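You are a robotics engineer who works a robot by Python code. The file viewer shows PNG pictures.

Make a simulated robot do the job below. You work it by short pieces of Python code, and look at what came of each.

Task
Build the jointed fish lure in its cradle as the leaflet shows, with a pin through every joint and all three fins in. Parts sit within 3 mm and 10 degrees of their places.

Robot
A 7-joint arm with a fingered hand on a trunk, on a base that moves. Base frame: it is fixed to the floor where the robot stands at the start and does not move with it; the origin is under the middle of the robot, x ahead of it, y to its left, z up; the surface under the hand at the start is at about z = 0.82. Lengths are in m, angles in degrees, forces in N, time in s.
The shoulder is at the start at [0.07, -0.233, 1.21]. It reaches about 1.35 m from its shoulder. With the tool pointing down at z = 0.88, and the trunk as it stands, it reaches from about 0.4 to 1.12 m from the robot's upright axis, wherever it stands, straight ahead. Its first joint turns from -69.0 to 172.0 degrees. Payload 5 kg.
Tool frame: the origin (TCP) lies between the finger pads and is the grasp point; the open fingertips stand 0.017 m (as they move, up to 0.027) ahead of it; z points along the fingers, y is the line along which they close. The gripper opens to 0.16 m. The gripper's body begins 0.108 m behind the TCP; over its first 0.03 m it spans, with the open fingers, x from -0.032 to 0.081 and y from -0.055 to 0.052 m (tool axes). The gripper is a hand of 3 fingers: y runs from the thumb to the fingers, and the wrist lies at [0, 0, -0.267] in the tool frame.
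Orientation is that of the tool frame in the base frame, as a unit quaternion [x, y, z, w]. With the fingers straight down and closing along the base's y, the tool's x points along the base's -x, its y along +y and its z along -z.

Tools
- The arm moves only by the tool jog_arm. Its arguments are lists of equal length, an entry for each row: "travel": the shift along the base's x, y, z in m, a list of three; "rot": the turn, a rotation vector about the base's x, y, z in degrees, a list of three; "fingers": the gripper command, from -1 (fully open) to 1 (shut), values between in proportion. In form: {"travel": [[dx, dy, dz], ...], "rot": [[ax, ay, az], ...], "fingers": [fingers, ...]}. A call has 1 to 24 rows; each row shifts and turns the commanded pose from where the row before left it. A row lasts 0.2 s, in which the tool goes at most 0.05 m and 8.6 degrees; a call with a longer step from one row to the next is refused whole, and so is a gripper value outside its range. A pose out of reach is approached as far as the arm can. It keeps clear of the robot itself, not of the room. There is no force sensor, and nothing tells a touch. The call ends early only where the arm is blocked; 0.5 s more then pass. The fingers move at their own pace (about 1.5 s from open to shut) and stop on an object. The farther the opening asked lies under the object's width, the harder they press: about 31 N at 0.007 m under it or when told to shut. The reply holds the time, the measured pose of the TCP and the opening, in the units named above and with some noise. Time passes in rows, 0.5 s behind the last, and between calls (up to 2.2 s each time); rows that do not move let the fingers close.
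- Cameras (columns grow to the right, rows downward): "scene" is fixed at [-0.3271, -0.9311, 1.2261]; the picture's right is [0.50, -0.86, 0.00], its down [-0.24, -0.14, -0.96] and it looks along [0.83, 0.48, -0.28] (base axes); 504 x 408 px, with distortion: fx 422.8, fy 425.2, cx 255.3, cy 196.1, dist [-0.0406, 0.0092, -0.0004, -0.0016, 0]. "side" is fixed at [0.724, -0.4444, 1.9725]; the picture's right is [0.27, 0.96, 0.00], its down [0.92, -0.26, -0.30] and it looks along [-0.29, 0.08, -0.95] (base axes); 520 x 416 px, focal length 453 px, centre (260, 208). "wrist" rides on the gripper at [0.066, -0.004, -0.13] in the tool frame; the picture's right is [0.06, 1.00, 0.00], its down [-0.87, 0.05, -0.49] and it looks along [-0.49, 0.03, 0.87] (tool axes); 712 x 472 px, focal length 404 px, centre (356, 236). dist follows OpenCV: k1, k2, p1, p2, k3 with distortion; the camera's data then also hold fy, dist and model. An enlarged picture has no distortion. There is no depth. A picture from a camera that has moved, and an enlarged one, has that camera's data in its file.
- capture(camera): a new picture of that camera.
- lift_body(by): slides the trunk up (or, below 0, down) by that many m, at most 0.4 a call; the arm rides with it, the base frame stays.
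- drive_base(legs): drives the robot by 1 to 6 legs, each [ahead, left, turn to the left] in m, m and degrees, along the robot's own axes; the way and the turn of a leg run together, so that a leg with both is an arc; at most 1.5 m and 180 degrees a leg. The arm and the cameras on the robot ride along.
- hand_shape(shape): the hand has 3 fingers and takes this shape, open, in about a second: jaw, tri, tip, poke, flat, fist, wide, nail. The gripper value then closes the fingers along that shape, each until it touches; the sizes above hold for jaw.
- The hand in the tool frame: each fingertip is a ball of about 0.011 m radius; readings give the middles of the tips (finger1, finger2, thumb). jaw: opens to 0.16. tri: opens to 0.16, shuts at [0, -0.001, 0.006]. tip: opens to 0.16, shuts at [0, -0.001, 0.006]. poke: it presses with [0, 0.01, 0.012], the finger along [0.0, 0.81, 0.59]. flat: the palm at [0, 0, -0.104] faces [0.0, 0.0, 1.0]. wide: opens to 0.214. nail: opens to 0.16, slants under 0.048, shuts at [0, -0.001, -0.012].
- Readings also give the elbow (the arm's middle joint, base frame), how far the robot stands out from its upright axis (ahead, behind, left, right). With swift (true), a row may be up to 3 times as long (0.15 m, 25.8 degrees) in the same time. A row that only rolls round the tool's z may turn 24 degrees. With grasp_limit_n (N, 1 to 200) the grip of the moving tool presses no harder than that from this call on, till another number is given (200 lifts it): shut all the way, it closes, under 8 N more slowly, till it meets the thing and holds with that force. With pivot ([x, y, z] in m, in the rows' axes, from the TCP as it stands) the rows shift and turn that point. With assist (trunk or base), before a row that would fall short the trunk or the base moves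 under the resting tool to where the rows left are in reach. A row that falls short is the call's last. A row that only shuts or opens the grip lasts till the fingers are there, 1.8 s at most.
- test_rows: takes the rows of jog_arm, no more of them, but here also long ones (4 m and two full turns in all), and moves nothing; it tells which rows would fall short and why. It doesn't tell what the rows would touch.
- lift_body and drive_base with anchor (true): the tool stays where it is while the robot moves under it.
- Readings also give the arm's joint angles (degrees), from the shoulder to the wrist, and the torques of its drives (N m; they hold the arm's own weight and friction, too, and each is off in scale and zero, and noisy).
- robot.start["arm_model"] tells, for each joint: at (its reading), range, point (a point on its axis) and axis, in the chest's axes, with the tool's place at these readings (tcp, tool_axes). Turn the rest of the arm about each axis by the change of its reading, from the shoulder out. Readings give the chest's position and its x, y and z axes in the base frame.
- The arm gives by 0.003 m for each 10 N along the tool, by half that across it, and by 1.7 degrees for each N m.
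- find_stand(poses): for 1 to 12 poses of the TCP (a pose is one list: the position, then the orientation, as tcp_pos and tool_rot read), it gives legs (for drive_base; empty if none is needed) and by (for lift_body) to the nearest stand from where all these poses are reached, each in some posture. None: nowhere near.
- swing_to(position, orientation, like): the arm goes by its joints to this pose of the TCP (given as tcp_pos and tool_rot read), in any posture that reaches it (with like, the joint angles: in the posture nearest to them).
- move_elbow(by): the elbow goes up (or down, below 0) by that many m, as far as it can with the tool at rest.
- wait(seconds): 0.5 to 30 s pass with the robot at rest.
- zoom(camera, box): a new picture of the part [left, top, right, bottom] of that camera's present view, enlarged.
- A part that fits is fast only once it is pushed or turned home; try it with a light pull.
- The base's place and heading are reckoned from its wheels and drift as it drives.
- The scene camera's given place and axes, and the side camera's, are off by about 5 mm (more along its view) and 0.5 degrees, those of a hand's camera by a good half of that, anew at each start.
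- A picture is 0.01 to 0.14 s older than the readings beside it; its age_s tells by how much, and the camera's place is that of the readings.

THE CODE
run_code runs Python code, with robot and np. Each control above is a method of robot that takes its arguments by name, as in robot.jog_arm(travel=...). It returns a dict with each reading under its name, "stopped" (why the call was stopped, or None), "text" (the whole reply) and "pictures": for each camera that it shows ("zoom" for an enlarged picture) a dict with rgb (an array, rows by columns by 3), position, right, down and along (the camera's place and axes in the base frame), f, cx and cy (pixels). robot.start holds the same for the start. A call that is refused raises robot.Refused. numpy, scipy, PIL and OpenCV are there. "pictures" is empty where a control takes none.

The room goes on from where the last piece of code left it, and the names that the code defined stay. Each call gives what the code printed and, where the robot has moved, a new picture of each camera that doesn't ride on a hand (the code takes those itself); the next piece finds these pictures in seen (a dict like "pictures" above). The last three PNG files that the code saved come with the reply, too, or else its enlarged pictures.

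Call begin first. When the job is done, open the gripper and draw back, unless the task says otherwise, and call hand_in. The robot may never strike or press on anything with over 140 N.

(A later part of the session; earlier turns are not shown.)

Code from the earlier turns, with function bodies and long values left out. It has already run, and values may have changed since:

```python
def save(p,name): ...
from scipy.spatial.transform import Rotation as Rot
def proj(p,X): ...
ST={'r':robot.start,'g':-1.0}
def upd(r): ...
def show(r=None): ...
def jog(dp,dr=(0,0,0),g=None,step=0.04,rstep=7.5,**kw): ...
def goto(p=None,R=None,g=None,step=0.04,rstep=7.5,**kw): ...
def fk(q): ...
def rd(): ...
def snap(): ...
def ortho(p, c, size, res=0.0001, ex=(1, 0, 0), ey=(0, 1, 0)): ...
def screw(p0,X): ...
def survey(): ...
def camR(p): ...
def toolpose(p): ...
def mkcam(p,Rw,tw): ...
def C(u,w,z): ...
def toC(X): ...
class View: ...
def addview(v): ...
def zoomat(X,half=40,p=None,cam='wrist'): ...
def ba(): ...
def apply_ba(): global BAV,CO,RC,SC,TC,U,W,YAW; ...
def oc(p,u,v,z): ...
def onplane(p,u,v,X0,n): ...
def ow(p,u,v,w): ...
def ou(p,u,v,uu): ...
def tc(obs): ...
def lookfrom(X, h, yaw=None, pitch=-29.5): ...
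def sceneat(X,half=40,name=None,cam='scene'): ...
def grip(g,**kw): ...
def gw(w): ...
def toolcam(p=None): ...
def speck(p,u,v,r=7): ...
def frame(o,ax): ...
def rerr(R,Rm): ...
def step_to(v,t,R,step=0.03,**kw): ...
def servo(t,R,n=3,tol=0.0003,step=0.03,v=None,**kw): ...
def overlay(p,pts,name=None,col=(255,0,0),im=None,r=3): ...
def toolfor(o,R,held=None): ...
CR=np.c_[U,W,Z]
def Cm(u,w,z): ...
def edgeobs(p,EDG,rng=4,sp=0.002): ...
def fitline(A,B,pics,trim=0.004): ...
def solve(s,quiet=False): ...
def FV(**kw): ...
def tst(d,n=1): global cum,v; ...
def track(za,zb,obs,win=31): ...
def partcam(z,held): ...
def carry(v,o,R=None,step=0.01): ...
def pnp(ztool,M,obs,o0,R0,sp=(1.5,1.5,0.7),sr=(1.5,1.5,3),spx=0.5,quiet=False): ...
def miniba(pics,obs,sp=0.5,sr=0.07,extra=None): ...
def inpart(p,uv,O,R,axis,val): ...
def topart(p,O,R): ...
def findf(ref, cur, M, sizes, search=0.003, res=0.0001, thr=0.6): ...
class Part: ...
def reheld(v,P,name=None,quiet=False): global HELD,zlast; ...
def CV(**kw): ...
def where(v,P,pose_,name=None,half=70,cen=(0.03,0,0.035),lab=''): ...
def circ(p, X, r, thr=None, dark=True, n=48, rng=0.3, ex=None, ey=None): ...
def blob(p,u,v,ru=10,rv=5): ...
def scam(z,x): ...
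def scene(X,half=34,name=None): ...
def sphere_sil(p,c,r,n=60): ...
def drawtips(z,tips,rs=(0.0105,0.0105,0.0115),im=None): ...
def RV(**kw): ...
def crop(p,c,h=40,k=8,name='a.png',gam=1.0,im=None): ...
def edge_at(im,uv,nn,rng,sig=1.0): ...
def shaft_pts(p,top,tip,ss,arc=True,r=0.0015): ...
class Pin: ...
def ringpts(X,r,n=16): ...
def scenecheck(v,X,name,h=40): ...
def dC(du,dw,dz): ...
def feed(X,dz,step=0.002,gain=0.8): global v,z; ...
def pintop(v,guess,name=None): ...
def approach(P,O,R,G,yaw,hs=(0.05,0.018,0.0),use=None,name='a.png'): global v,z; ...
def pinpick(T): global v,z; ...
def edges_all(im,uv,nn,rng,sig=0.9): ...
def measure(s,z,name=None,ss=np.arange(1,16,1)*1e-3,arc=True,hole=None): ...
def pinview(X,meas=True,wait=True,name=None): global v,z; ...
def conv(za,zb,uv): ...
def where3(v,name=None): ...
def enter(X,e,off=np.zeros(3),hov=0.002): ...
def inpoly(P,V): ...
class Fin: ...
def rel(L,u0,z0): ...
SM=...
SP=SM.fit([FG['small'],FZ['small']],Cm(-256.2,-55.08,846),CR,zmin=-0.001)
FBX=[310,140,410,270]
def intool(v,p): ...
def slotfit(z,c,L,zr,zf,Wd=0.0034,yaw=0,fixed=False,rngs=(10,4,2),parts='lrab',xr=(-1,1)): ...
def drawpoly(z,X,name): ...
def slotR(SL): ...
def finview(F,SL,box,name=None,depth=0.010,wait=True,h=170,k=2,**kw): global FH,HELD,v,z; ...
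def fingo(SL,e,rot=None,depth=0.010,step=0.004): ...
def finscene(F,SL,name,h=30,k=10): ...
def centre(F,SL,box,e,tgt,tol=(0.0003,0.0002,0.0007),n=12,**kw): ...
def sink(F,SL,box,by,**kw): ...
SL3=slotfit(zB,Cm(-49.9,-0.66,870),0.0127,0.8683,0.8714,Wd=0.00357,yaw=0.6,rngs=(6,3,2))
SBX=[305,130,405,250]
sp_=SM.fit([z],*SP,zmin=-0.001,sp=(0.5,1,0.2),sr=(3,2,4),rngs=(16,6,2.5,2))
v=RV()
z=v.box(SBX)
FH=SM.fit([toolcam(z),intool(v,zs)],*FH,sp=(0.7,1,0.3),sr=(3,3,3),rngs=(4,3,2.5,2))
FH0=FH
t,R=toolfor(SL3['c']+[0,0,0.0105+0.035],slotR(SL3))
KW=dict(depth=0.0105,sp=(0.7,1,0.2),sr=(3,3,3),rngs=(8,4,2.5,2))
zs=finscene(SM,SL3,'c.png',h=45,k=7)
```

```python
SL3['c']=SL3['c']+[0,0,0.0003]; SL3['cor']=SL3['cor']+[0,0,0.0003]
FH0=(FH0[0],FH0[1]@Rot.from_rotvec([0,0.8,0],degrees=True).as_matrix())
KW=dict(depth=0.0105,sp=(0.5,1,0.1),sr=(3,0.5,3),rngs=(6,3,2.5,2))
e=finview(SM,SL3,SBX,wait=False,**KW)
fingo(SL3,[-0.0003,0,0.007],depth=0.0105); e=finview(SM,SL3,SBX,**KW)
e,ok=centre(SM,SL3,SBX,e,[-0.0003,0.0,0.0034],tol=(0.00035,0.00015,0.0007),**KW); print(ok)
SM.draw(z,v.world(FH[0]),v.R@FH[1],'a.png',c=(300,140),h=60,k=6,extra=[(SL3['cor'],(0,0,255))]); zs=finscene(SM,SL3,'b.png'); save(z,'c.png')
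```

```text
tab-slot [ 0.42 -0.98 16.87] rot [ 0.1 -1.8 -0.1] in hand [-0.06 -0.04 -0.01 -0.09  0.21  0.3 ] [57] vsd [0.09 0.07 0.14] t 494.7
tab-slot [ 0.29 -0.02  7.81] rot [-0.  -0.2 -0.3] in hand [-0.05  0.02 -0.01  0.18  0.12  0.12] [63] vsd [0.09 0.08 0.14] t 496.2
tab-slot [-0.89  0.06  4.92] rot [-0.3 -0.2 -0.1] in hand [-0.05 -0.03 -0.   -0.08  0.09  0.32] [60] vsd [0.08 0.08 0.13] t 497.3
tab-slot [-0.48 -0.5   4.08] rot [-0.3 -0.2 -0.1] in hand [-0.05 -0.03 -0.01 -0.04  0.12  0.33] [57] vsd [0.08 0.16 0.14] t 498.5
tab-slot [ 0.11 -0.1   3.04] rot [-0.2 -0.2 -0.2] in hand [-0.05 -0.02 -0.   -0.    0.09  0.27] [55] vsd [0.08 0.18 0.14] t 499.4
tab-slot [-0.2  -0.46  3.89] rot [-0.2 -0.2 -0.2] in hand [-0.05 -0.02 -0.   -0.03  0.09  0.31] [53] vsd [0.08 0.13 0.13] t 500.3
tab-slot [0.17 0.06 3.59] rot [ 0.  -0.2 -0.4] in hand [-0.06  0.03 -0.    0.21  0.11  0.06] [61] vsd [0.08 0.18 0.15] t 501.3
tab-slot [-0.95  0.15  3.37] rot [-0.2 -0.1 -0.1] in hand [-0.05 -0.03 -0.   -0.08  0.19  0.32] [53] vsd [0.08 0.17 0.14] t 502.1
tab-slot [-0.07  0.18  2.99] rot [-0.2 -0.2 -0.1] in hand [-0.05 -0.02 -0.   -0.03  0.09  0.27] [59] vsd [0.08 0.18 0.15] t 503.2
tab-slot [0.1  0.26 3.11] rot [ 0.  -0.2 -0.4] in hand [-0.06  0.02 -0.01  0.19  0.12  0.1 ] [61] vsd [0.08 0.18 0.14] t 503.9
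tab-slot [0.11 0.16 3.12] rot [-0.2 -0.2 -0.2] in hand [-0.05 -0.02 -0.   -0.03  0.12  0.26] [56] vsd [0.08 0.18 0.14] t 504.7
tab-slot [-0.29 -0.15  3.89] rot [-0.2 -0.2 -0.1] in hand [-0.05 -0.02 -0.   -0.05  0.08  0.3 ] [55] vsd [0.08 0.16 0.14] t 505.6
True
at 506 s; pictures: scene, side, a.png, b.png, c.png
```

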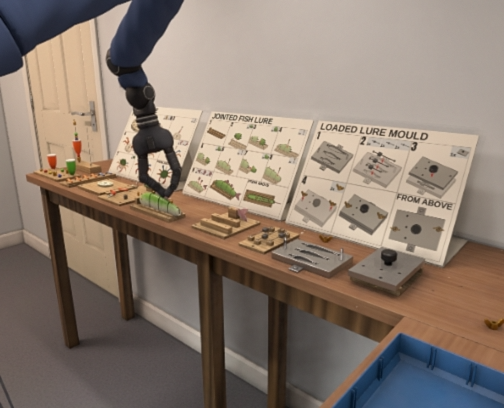

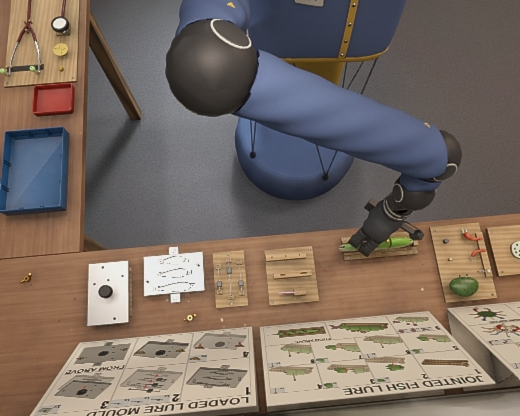

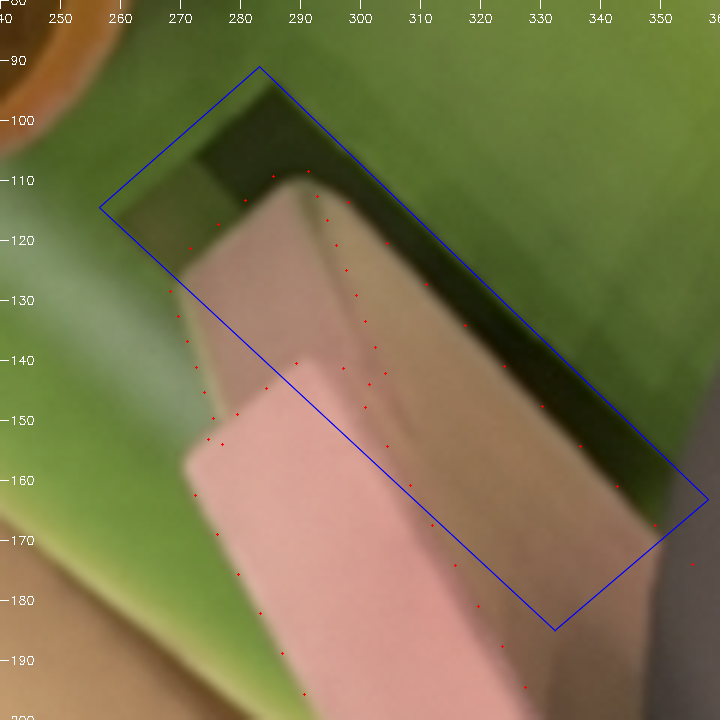

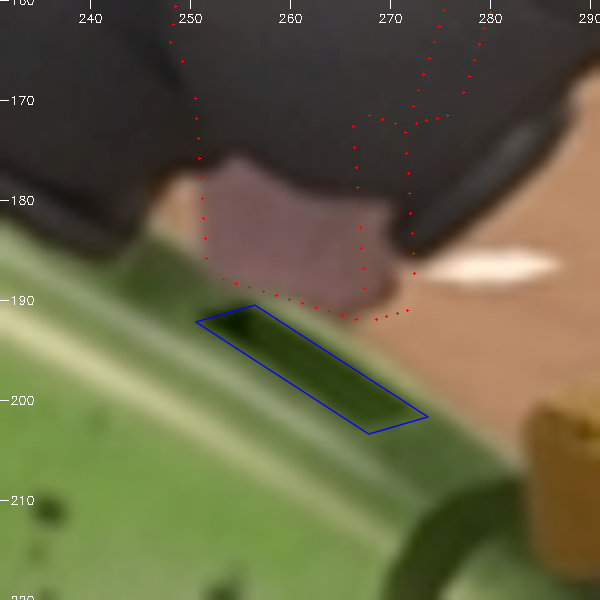

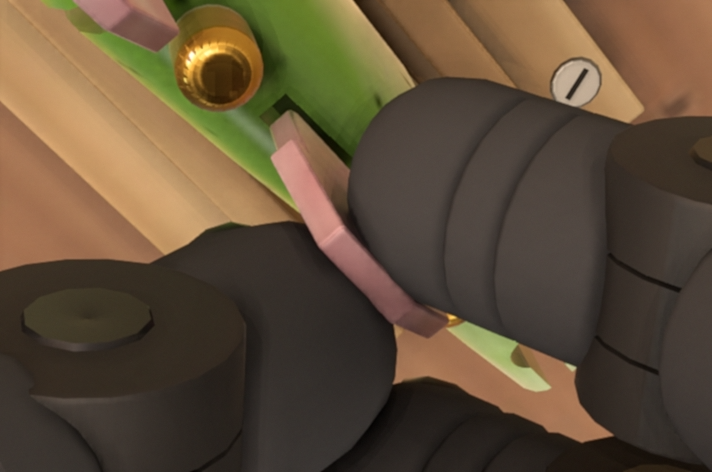

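```python
e=sink(SM,SL3,SBX,0.002,**KW); a1=SM.draw(z,v.world(FH[0]),v.R@FH[1],'a.png',c=(300,140),h=60,k=6,extra=[(SL3['cor'],(0,0,255))])
e=sink(SM,SL3,SBX,0.002,zmin=-0.007,**KW)
SM.draw(z,v.world(FH[0]),v.R@FH[1],'b.png',c=(300,140),h=60,k=6,extra=[(SL3['cor'],(0,0,255))]); zs=finscene(SM,SL3,'c.png')
```

```text
tab-slot [-0.45 -0.41  1.84] rot [ 0.  -0.2 -0.4] in hand [-0.1   0.03 -0.    0.21  0.08  0.04] [61] vsd [0.08 0.14 0.14] t 506.7
   moved [-0.12 -0.35 -2.05] [50.21, 7.14, 11.82, -0.92, -0.31, -0.13, 0.16]
tab-slot [-0.61  0.03  0.15] rot [ 0.2 -0.2 -0.9] in hand [-0.52  0.29 -0.    0.46  0.17 -0.43] [64] vsd [0.07 0.14 0.14] t 507.9
   moved [ 0.27  0.14 -1.7 ] [49.76, 7.27, 11.89, -1.52, -0.41, -0.16, 0.13]
at 508 s; pictures: scene, side, a.png, b.png, c.png
```

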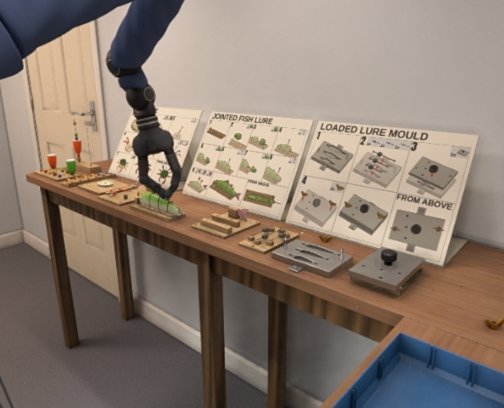

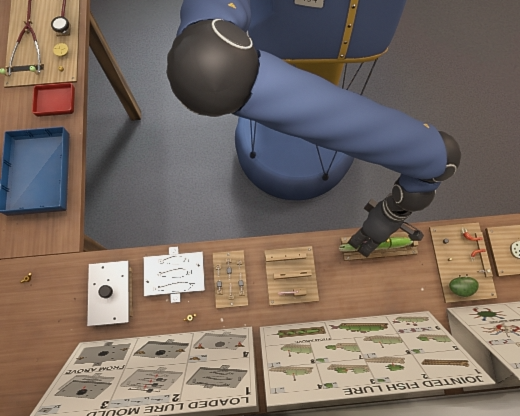

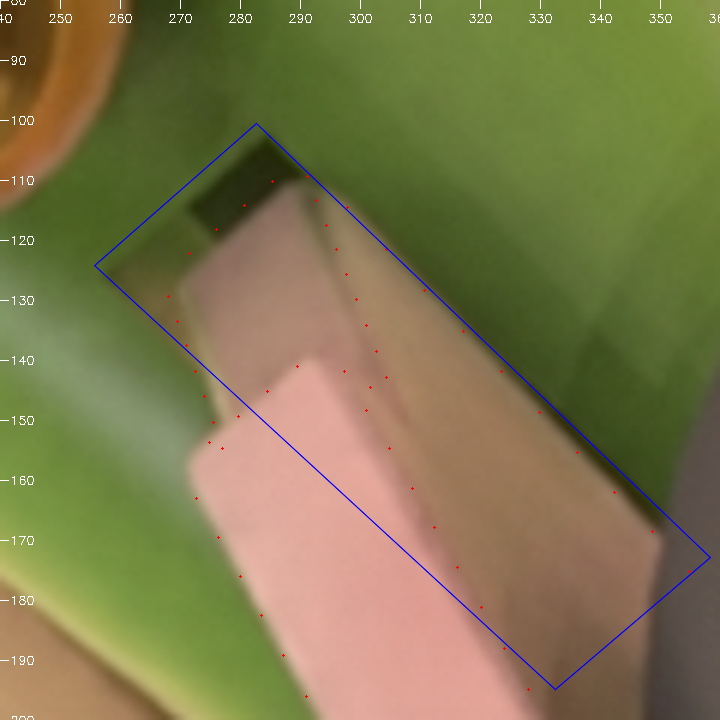

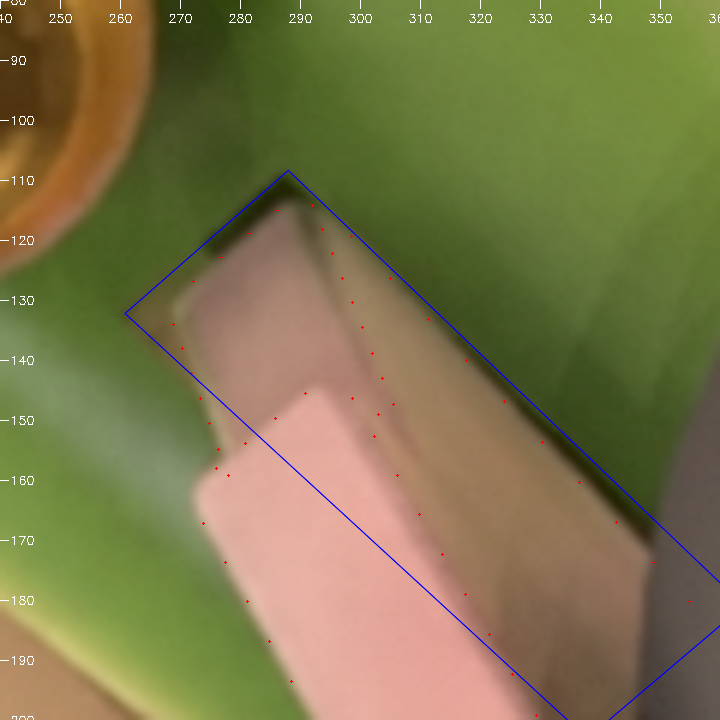

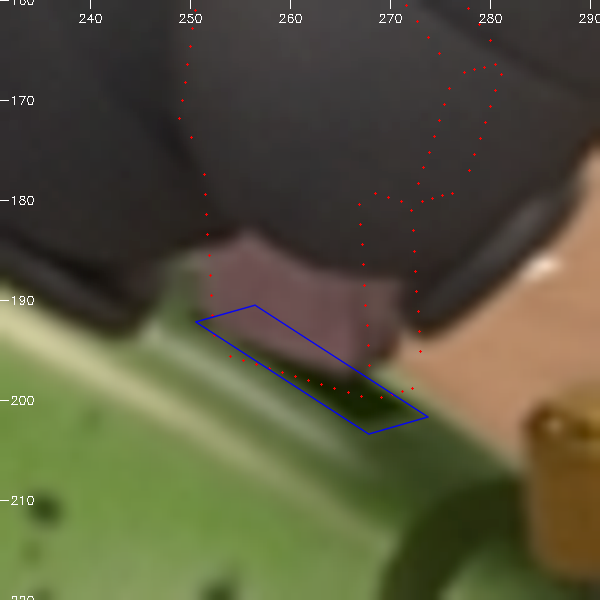

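```python
def sceneoff(zs,dx=0.7,dy=0.4):
    q=dict(zs); q['cx']=zs['cx']-dx; q['cy']=zs['cy']-dy; return q
FH=SM.fit([toolcam(z),intool(v,sceneoff(zs))],*FH0,start=FH,sp=(0.7,1,2),sr=(3,3,3),rngs=(5,3,2.5,2)); FH0=FH; HELD=FH
zprev=z
e=finview(SM,SL3,SBX,wait=False,**KW); show()
e=sink(SM,SL3,SBX,0.0012,zmin=-0.007,**KW); show()
print(track(zprev,z,{'a':(292,144),'b':(335,240),'c':(440,325),'f':(352,200)},win=25))
SM.draw(z,v.world(FH[0]),v.R@FH[1],'b.png',c=(300,140),h=60,k=6,extra=[(SL3['cor'],(0,0,255))]); zs=finscene(SM,SL3,'c.png'); save(z,'a.png')
```

```text
fin fit [-0.05  0.08  0.9   0.28 -0.9  -0.25] sd [0.08 0.04 0.13 0.18 0.5  0.23] [65, 28] med 0.33
tab-slot [ 0.01 -0.22  1.09] rot [ 0.1 -1.  -0.7] in hand [-0.02  0.   -0.01  0.02  0.21  0.04] [63] vsd [0.07 0.12 0.13] t 507.9
t 507.9 tcp [0.5409, -0.1295, 0.8957] x [ 0.799   0.5983 -0.0603] z [ 0.0678 -0.1892 -0.9796] w 0.0 tips [[0.0148, 0.0082, 0.007], [-0.0156, 0.0062, 0.0055], [-0.0005, -0.0073, 0.0036]] q [119.5, 2.8, -120.2, 108.7, -65.5, 14.8, -131.0]
tab-slot [-0.33 -0.54 -0.09] rot [ 0.3 -1.3 -0.6] in hand [-0.02  0.03 -0.01  0.16 -0.14  0.09] [62] vsd [0.07 0.16 0.14] t 508.9
   moved [-0.4  -0.41 -1.18] [50.2, 6.8, 11.66, -1.31, -0.37, -0.15, 0.07]
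t 508.9 tcp [0.5429, -0.1293, 0.8944] x [ 0.799   0.5983 -0.0603] z [ 0.0678 -0.1892 -0.9796] w 0.0 tips [[0.0148, 0.0082, 0.007], [-0.0156, 0.0062, 0.0055], [-0.0005, -0.0073, 0.0036]] q [119.4, 2.8, -120.3, 108.7, -65.5, 14.7, -131.0]
{'a': (np.float64(292.15652790665627), np.float64(144.37560439109802)), 'b': (np.float64(335.03804797679186), np.float64(239.59048837423325)), 'c': (np.float64(439.85974380373955), np.float64(325.7849371433258)), 'f': (np.float64(351.9791167899966), np.float64(200.43890127539635))}
at 509 s; pictures: scene, side, b.png, c.png, a.png
```

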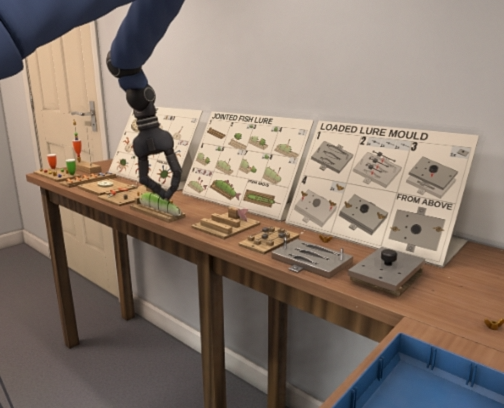

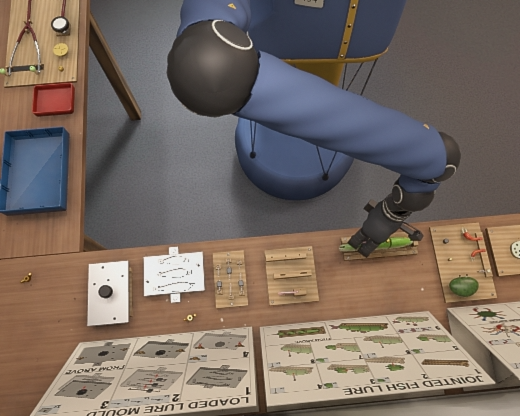

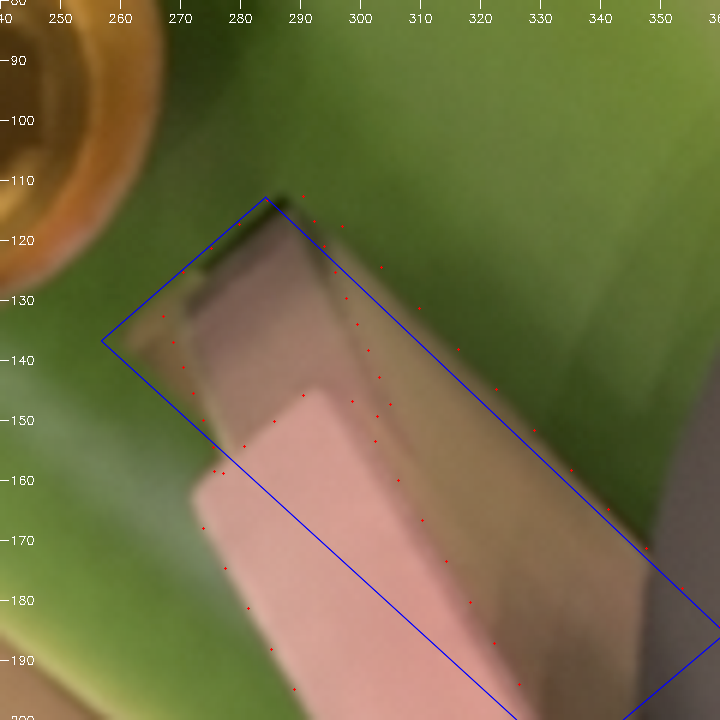

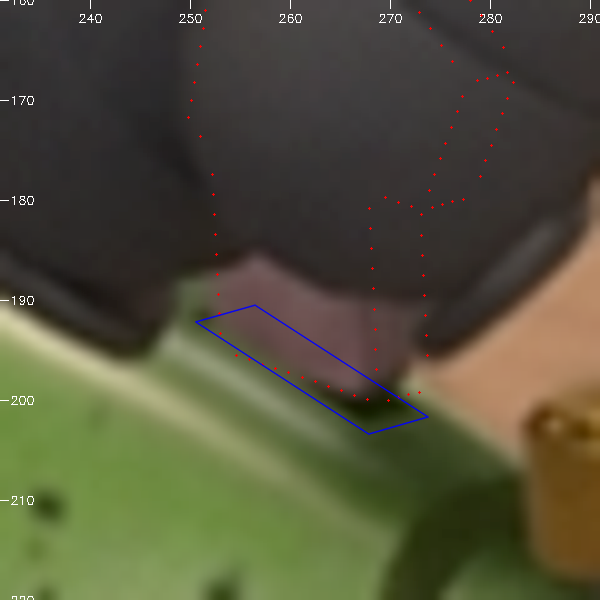

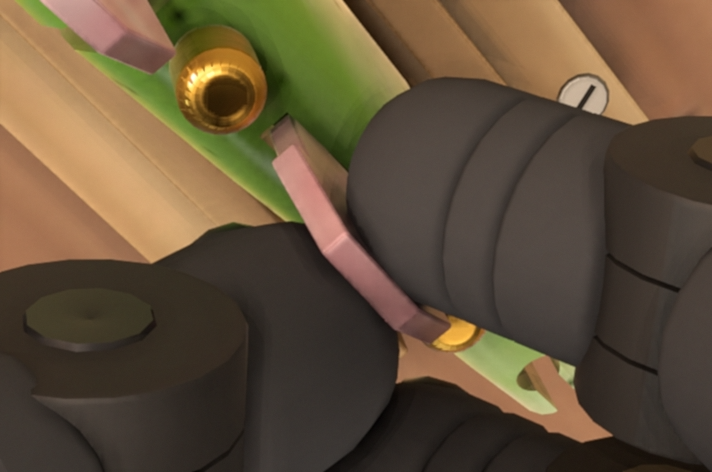

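```python
import inspect
print(SL3)
print(KW,SBX,FBX)
print(FH,FH0)
print(show())
```

```text
{'c': array([ 0.5492, -0.1228,  0.8701]), 'yaw': np.float64(0.711106705443716), 'L': np.float64(0.012704720612817808), 'W': np.float64(0.0035405078092978367), 'cor': array([[ 0.5499, -0.1293,  0.8686],
       [ 0.5464, -0.1287,  0.8686],
       [ 0.5485, -0.1162,  0.8717],
       [ 0.552 , -0.1168,  0.8717]]), 'zr': 0.8683, 'zf': 0.8714}
{'depth': 0.0105, 'sp': (0.5, 1, 0.1), 'sr': (3, 0.5, 3), 'rngs': (6, 3, 2.5, 2)} [305, 130, 405, 250] [310, 140, 410, 270]
(array([ 0.0102, -0.0028,  0.0136]), array([[ 0.7281, -0.6817, -0.0713],
       [-0.6574, -0.724 ,  0.209 ],
       [-0.1941, -0.1053, -0.9753]])) (array([ 0.0102, -0.0028,  0.0136]), array([[ 0.7293, -0.6804, -0.0715],
       [-0.6568, -0.7256,  0.2053],
       [-0.1916, -0.1028, -0.9761]]))
t 508.9 tcp [0.5429, -0.1293, 0.8944] x [ 0.799   0.5983 -0.0603] z [ 0.0678 -0.1892 -0.9796] w 0.0 tips [[0.0148, 0.0082, 0.007], [-0.0156, 0.0062, 0.0055], [-0.0005, -0.0073, 0.0036]] q [119.4, 2.8, -120.3, 108.7, -65.5, 14.7, -131.0]
None
at 509 s; pictures: none, as the robot has not moved
```

```python
e=finview(SM,SL3,SBX,name='a.png',**KW)
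finscene(SM,SL3,'b.png')
save(v.p,'c.png')
```

```text
tab-slot [-0.35 -0.56 -0.11] rot [ 0.2 -1.3 -0.5] in hand [-0.03  0.02 -0.01  0.1  -0.08  0.15] [62] vsd [0.07 0.14 0.14] t 509.4
at 509 s; pictures: scene, side, a.png, b.png, c.png
```

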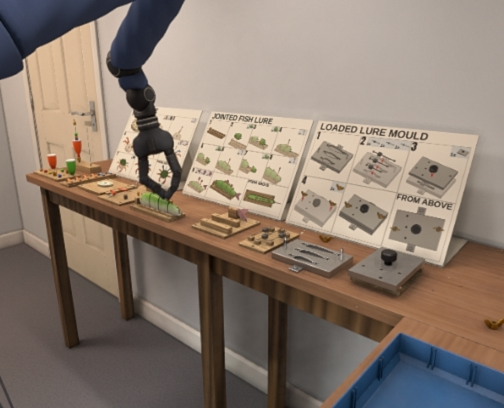

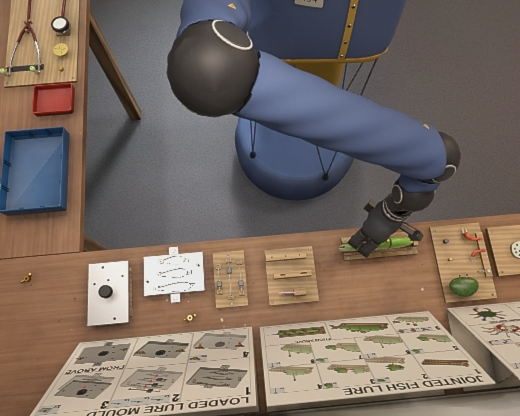

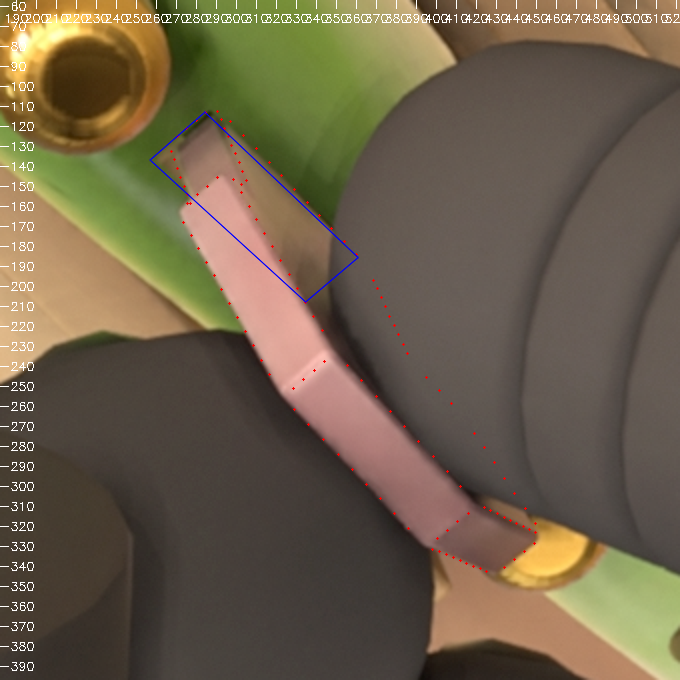

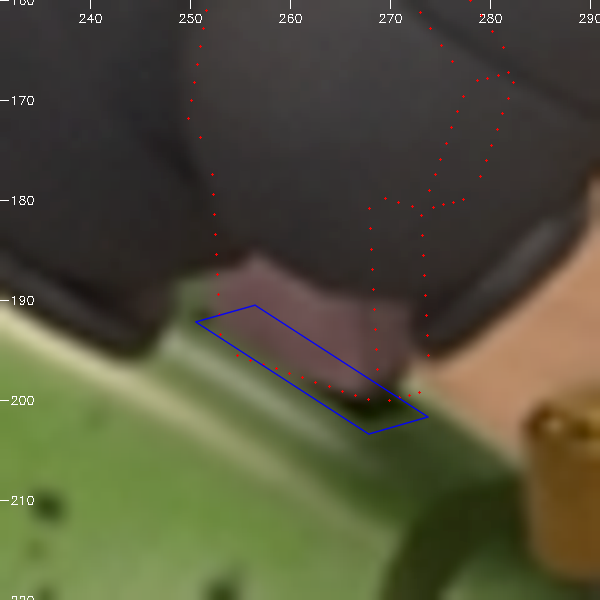

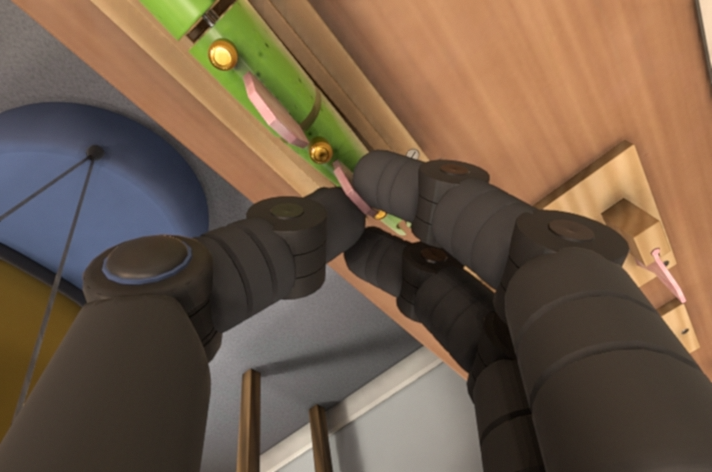

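```python
OB={'a':(292,144),'b':(335,240),'c':(440,325)}
zprev=z
jog(dC(0.00025,0.0003,0),step=0.002)
e=finview(SM,SL3,SBX,**KW)
print(track(zprev,z,OB,win=25))
```

```text
tab-slot [ 0.55 -0.29 -0.03] rot [-0.1 -1.4 -0.7] in hand [-0.03 -0.04 -0.01 -0.24 -0.14  0.  ] [65] vsd [0.07 0.17 0.13] t 510.4
{'a': (np.float64(293.02039982005954), np.float64(143.6037124991417)), 'b': (np.float64(335.0621341429651), np.float64(239.999135109887)), 'c': (np.float64(440.32446497678757), np.float64(325.24162788689137))}
at 510 s; pictures: scene, side, 2102_zoom.png, 2103_zoom.png, 2104_zoom.png
```

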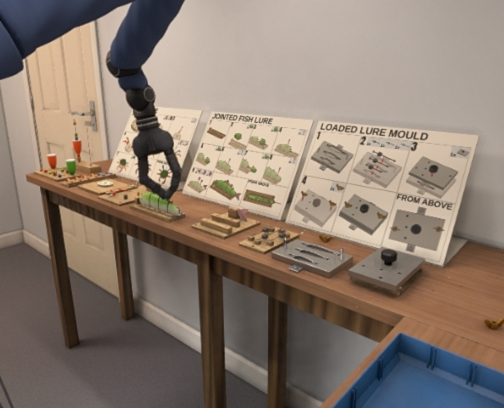

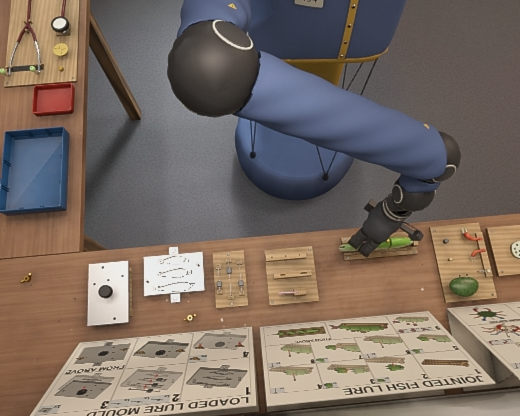

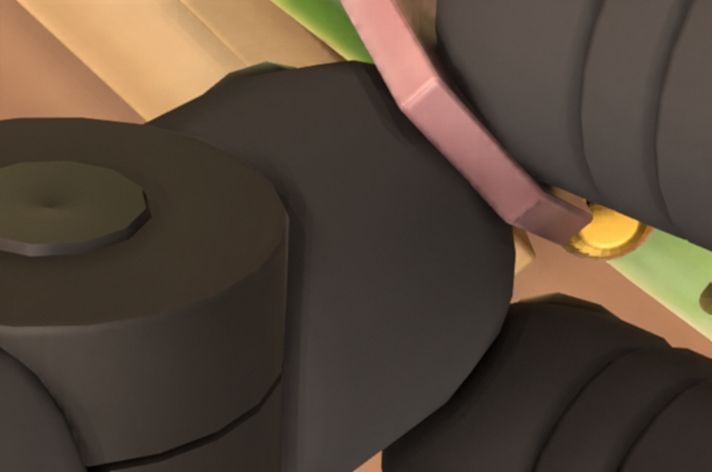

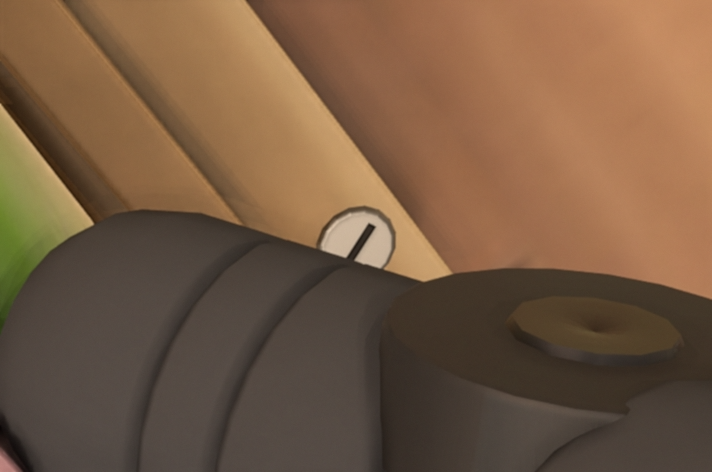

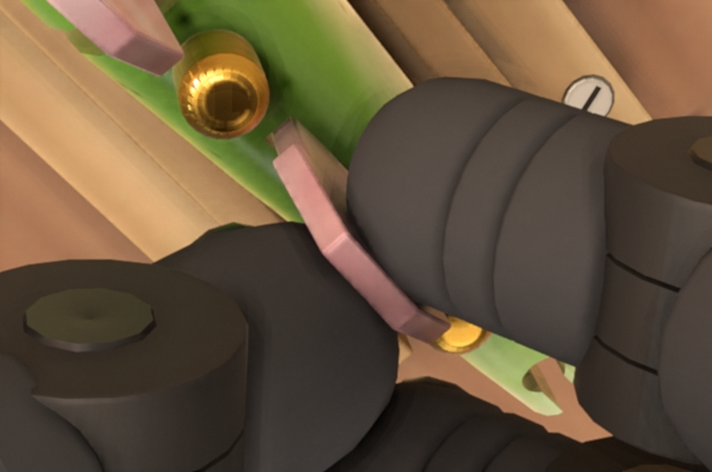

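```python
zprev=z
e=sink(SM,SL3,SBX,0.0015,name='a.png',zmin=-0.006,**KW)
print(track(zprev,z,OB,win=25))
finscene(SM,SL3,'b.png');save(z,'c.png')
```

```text
tab-slot [ 0.7  -0.26 -1.94] rot [-0.6 -1.3 -0.8] in hand [-0.07 -0.13 -0.01 -0.71 -0.06 -0.12] [69] vsd [0.07 0.19 0.14] t 511.8
   moved [ 0.2   0.22 -1.91] [50.28, 7.04, 11.85, -1.48, -0.33, -0.14, 0.09]
{'a': (np.float64(293.3862783908844), np.float64(143.33348935842514)), 'b': (np.float64(334.88738606870174), np.float64(239.5870063304901)), 'c': (np.float64(446.7319812476635), np.float64(337.8148679435253))}
at 512 s; pictures: scene, side, a.png, b.png, c.png
```

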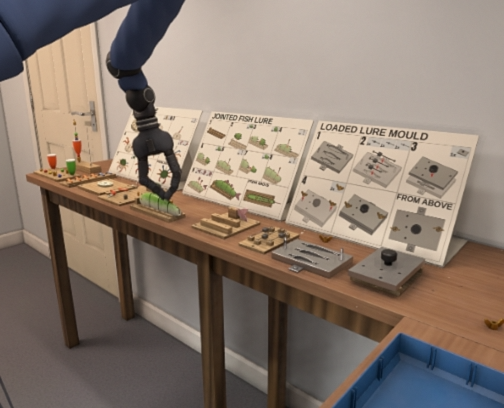

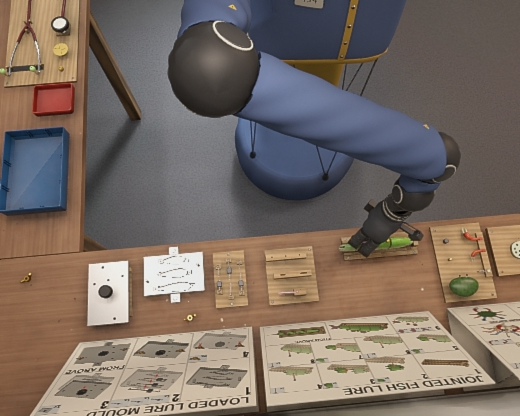

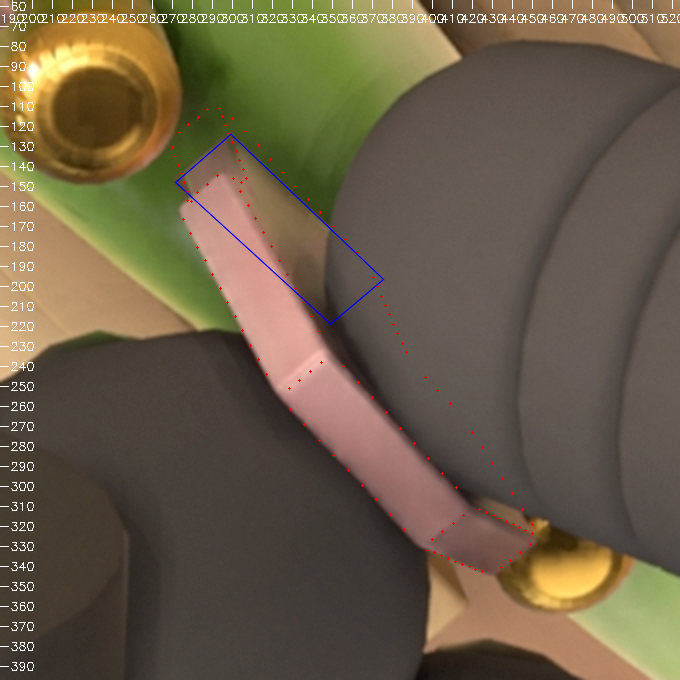

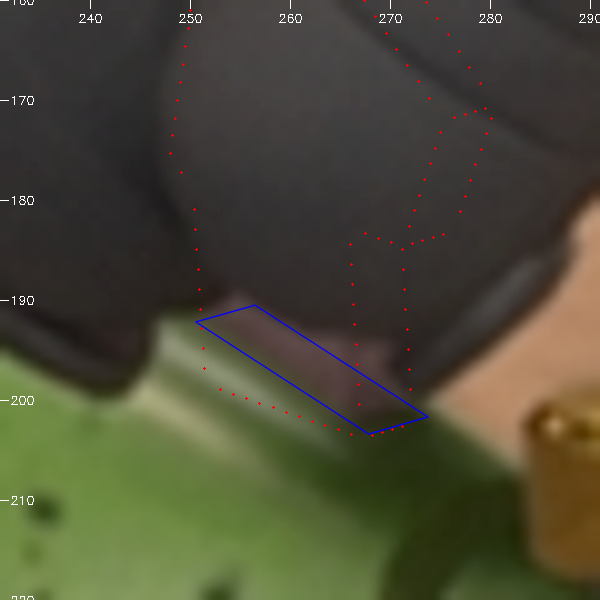

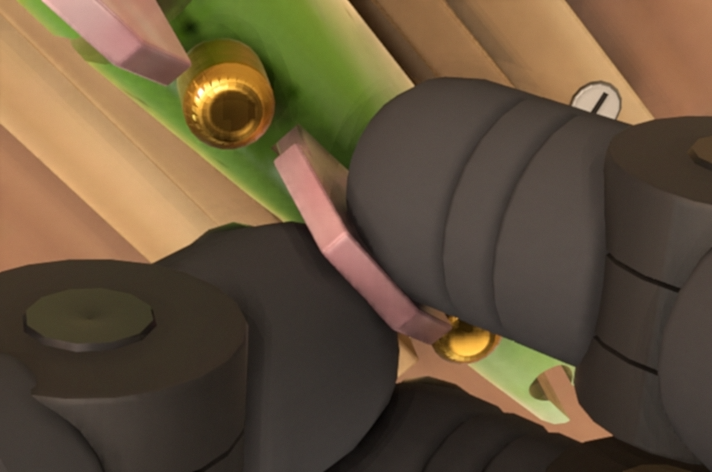

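```python
OB={'a':(292,144),'b':(335,240),'c':(405,322)}
zprev=z
e=sink(SM,SL3,SBX,0.0012,name='a.png',zmin=-0.004,**KW)
print(track(zprev,z,OB,win=25))
finscene(SM,SL3,'b.png');save(z,'c.png')
print(ST['r'].keys())
tips=ST['r']['fingertips'] if 'fingertips' in ST['r'] else None
print(tips)
for tp in [[0.0148, 0.0082, 0.007], [-0.0156, 0.0062, 0.0055], [-0.0005, -0.0073, 0.0036]]: print((toC(v.world(np.array(tp)))*1e3).round(1))
```

```text
tab-slot [ 0.37 -0.32 -3.13] rot [-0.1 -1.3 -0.6] in hand [-0.03 -0.03 -0.01 -0.2  -0.05  0.03] [64] vsd [0.07 0.17 0.13] t 513.0
   moved [-0.37 -0.28 -1.18] [50.08, 6.91, 11.9, -1.58, -0.34, -0.1, 0.14]
{'a': (np.float64(291.4359074831009), np.float64(144.86762887239456)), 'b': (np.float64(335.25637447834015), np.float64(240.4429910182953)), 'c': (np.float64(405.4554372727871), np.float64(321.556741297245))}
dict_keys(['stopped', 'text', 'clock', 'tcp_pos', 'tool_rot', 'grip_width', 'shape', 'fingertips', 'joint angles', 'joint torques', 'elbow', 'trunk travel left (down, up)', 'robot x, y, heading', 'stands out', 'chest position', 'chest axes', 'pictures'])
[[0.0148, 0.0082, 0.007], [-0.0156, 0.0062, 0.0055], [-0.0005, -0.0073, 0.0036]]
[-52.7 -11.4 885.8]
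[-73.4  10.8 888.7]
[-53.1  10.6 887.1]
at 513 s; pictures: scene, side, a.png, b.png, c.png
```

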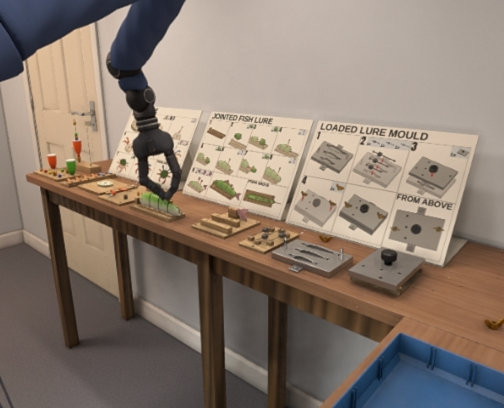

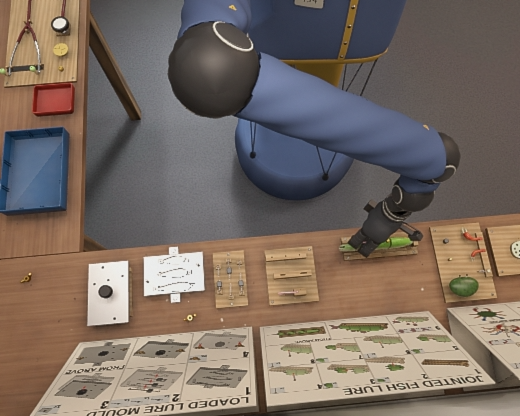

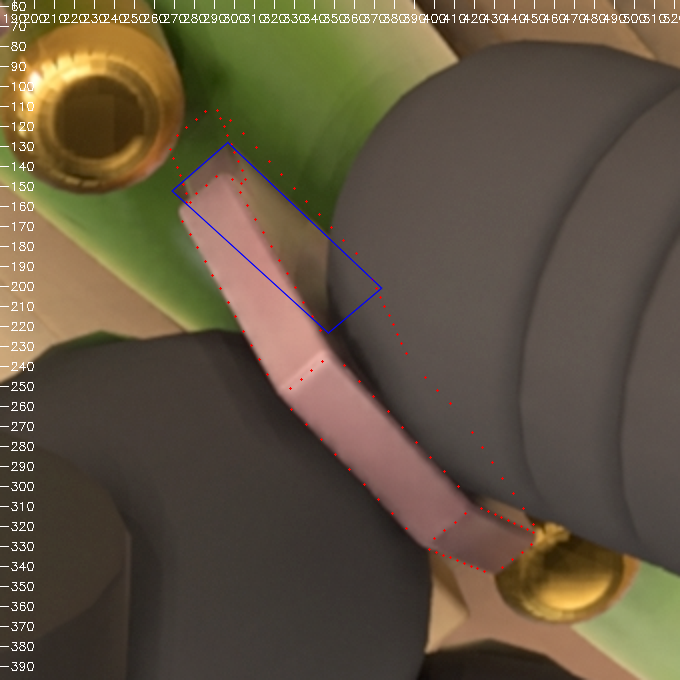

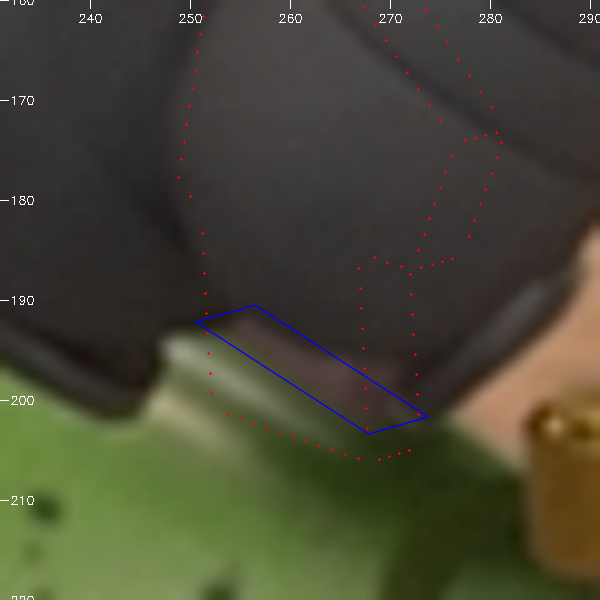

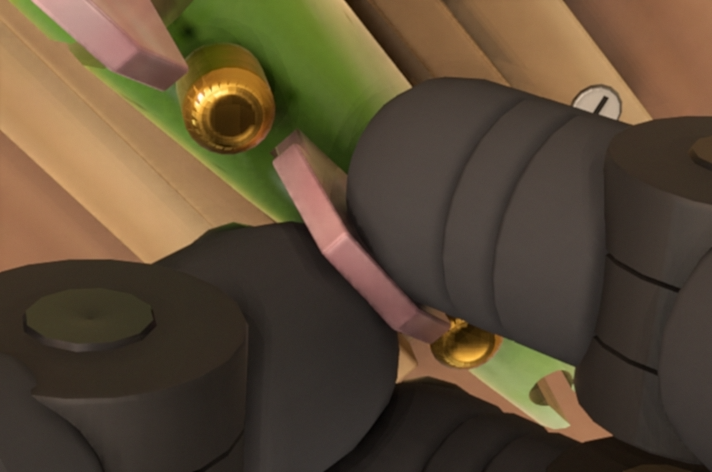

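```python
zprev=z
e=sink(SM,SL3,SBX,0.0013,name='a.png',zmin=-0.003,**KW)
print(track(zprev,z,OB,win=25))
finscene(SM,SL3,'b.png');save(z,'c.png')
for tp in ST['r']['fingertips']: print((toC(v.world(np.array(tp)))*1e3).round(1))
```

```text
tab-slot [ 0.29 -0.53 -4.29] rot [ 0.1 -1.3 -0.5] in hand [ 0.02  0.   -0.   -0.02 -0.14  0.19] [60] vsd [0.07 0.18 0.13] t 514.2
   moved [-0.13 -0.28 -1.16] [49.97, 6.61, 11.92, -1.62, -0.36, -0.19, 0.14]
{'a': (np.float64(291.27100175619125), np.float64(144.01754138432443)), 'b': (np.float64(335.12827932834625), np.float64(240.21060793101788)), 'c': (np.float64(404.6239877939224), np.float64(321.9798625167459))}
[-52.9 -11.7 884.7]
[-73.5  10.6 887.5]
[-53.2  10.3 886. ]
at 514 s; pictures: scene, side, a.png, b.png, c.png
```

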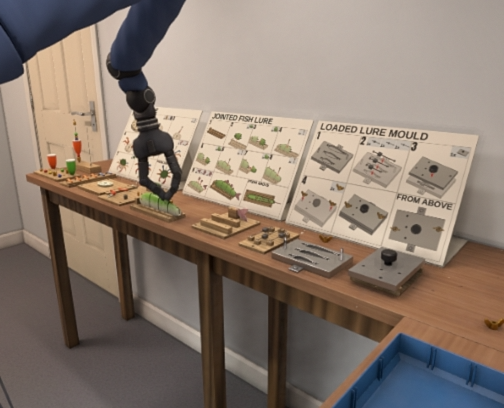

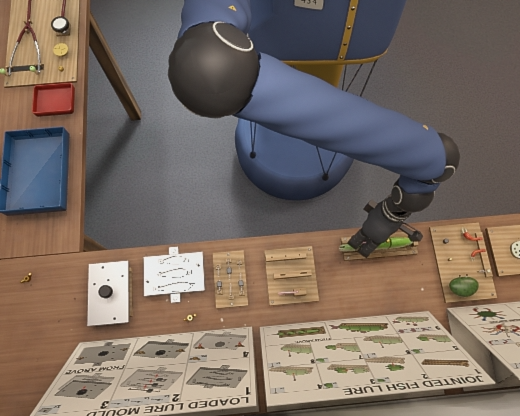

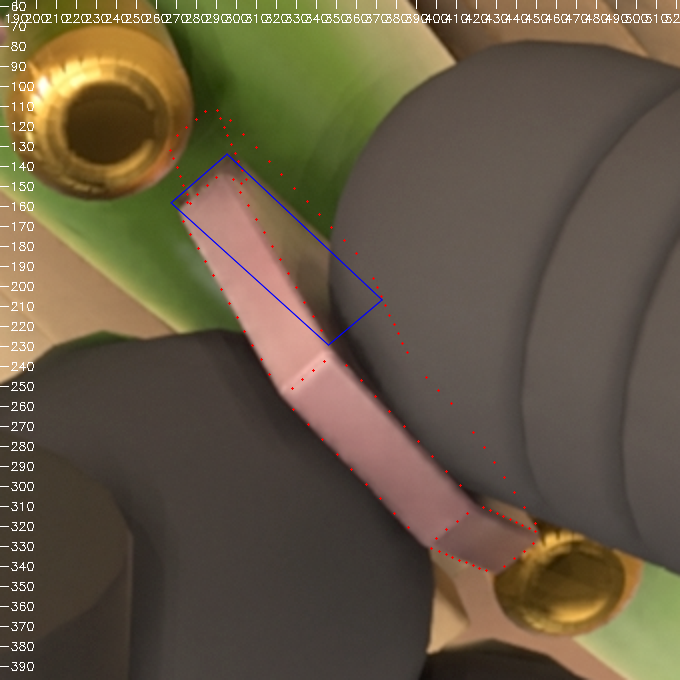

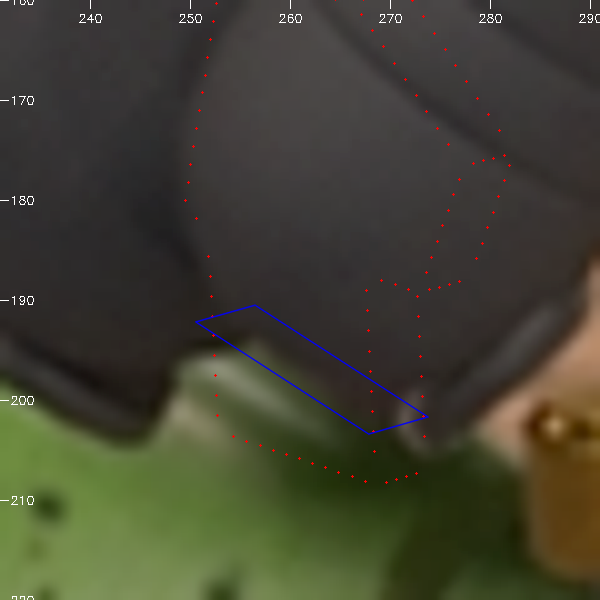

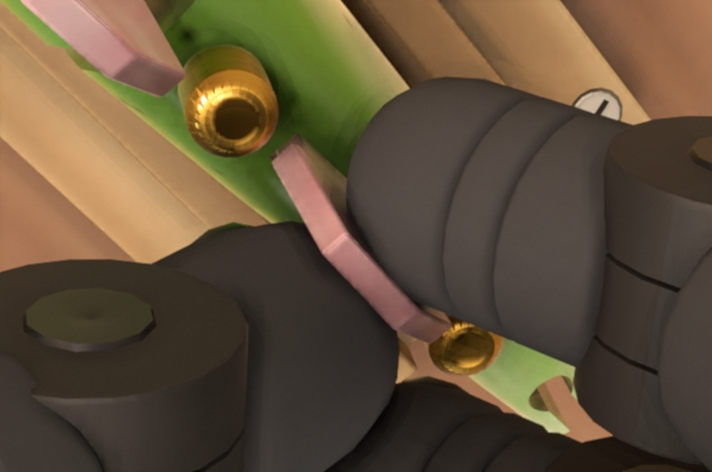

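```python
o_before=v.world(FH[0]);R_before=v.R@FH[1]
grip(gw(0.008))
upd(robot.wait(seconds=0.6))
show()
v=CV(); z=v.box(SBX); save(z,'a.png')
zs=scene(SL3['c'],34,'b.png')
for tp in ST['r']['fingertips']: print((toC(v.world(np.array(tp)))*1e3).round(1))
```

```text
t 516.0 tcp [0.5429, -0.1284, 0.8909] x [ 0.799   0.5983 -0.0603] z [ 0.0678 -0.1892 -0.9796] w 0.0082 tips [[0.0147, 0.0143, 0.0071], [-0.015, 0.0142, 0.0061], [0.0003, -0.0154, 0.0046]] q [119.6, 2.8, -120.3, 108.7, -65.4, 14.9, -131.0]
[-56.9 -16.  885.8]
[-78.3   4.4 888.5]
[-47.3  15.6 883.4]
at 517 s; pictures: scene, side, a.png, b.png
```

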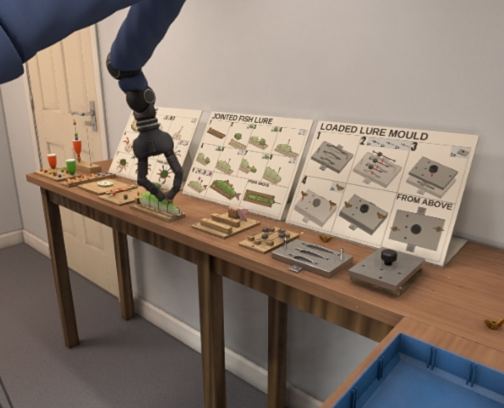

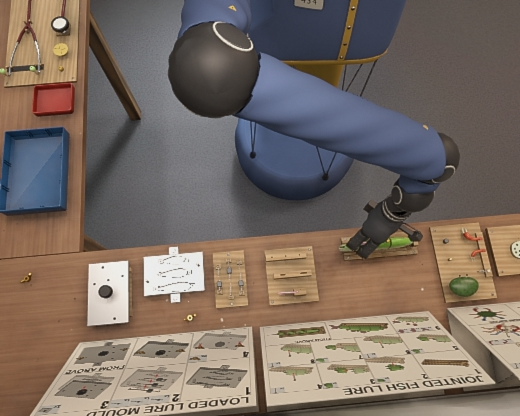

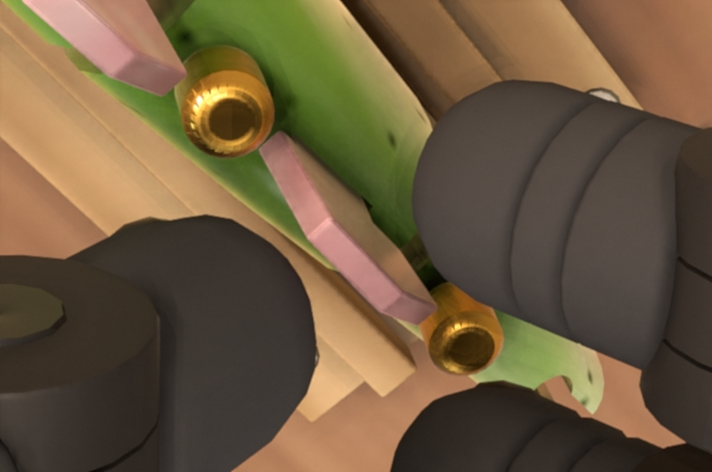

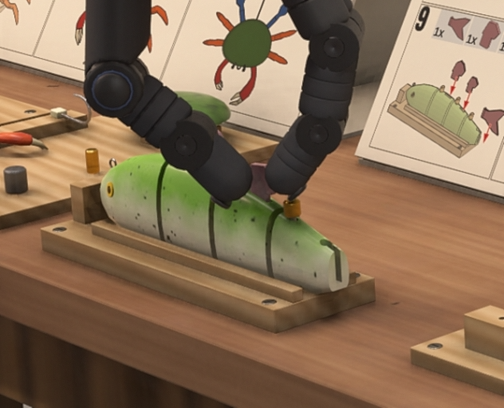

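```python
upd(robot.lift_body(by=0.035))
v=CV(); z=v.zoom(SL3['c']+[0,0,0.008],45,'a.png')
zs=sceneoff(scene(SL3['c'],20,'b.png'))
o0=o_before+[0,0,-0.0037]
SMP=SM.fit([z,zs],o0,slotR(SL3),sp=(1,1,2),sr=(5,5,5),rngs=(10,5,3,2),zmin=0.0005)
print((toC(SMP[0])*1e3).round(2),((SMP[0]-SL3['c'])*1e3@slotR(SL3)).round(2),Rot.from_matrix(slotR(SL3).T@SMP[1]).as_rotvec(degrees=True).round(1))
SM.draw(z,*SMP,'a.png',h=170,k=2,extra=[(SL3['cor'],(0,0,255))])
SM.draw(zs,*SMP,'c.png',c=proj(zs,SL3['c']+[0,0,0.008]),h=60,k=6,extra=[(SL3['cor'],(0,0,255))])
```

```text
fin fit [ 0.78  0.58  0.44 -0.39 -1.01  0.23] sd [0.04 0.06 0.05 0.31 0.31 0.18] [74, 79] med 0.24
[-49.32  -0.65 873.1 ] [0.83 0.04 2.95] [-0.4 -1.   0.2]
at 518 s; pictures: scene, side, b.png, a.png, c.png
```

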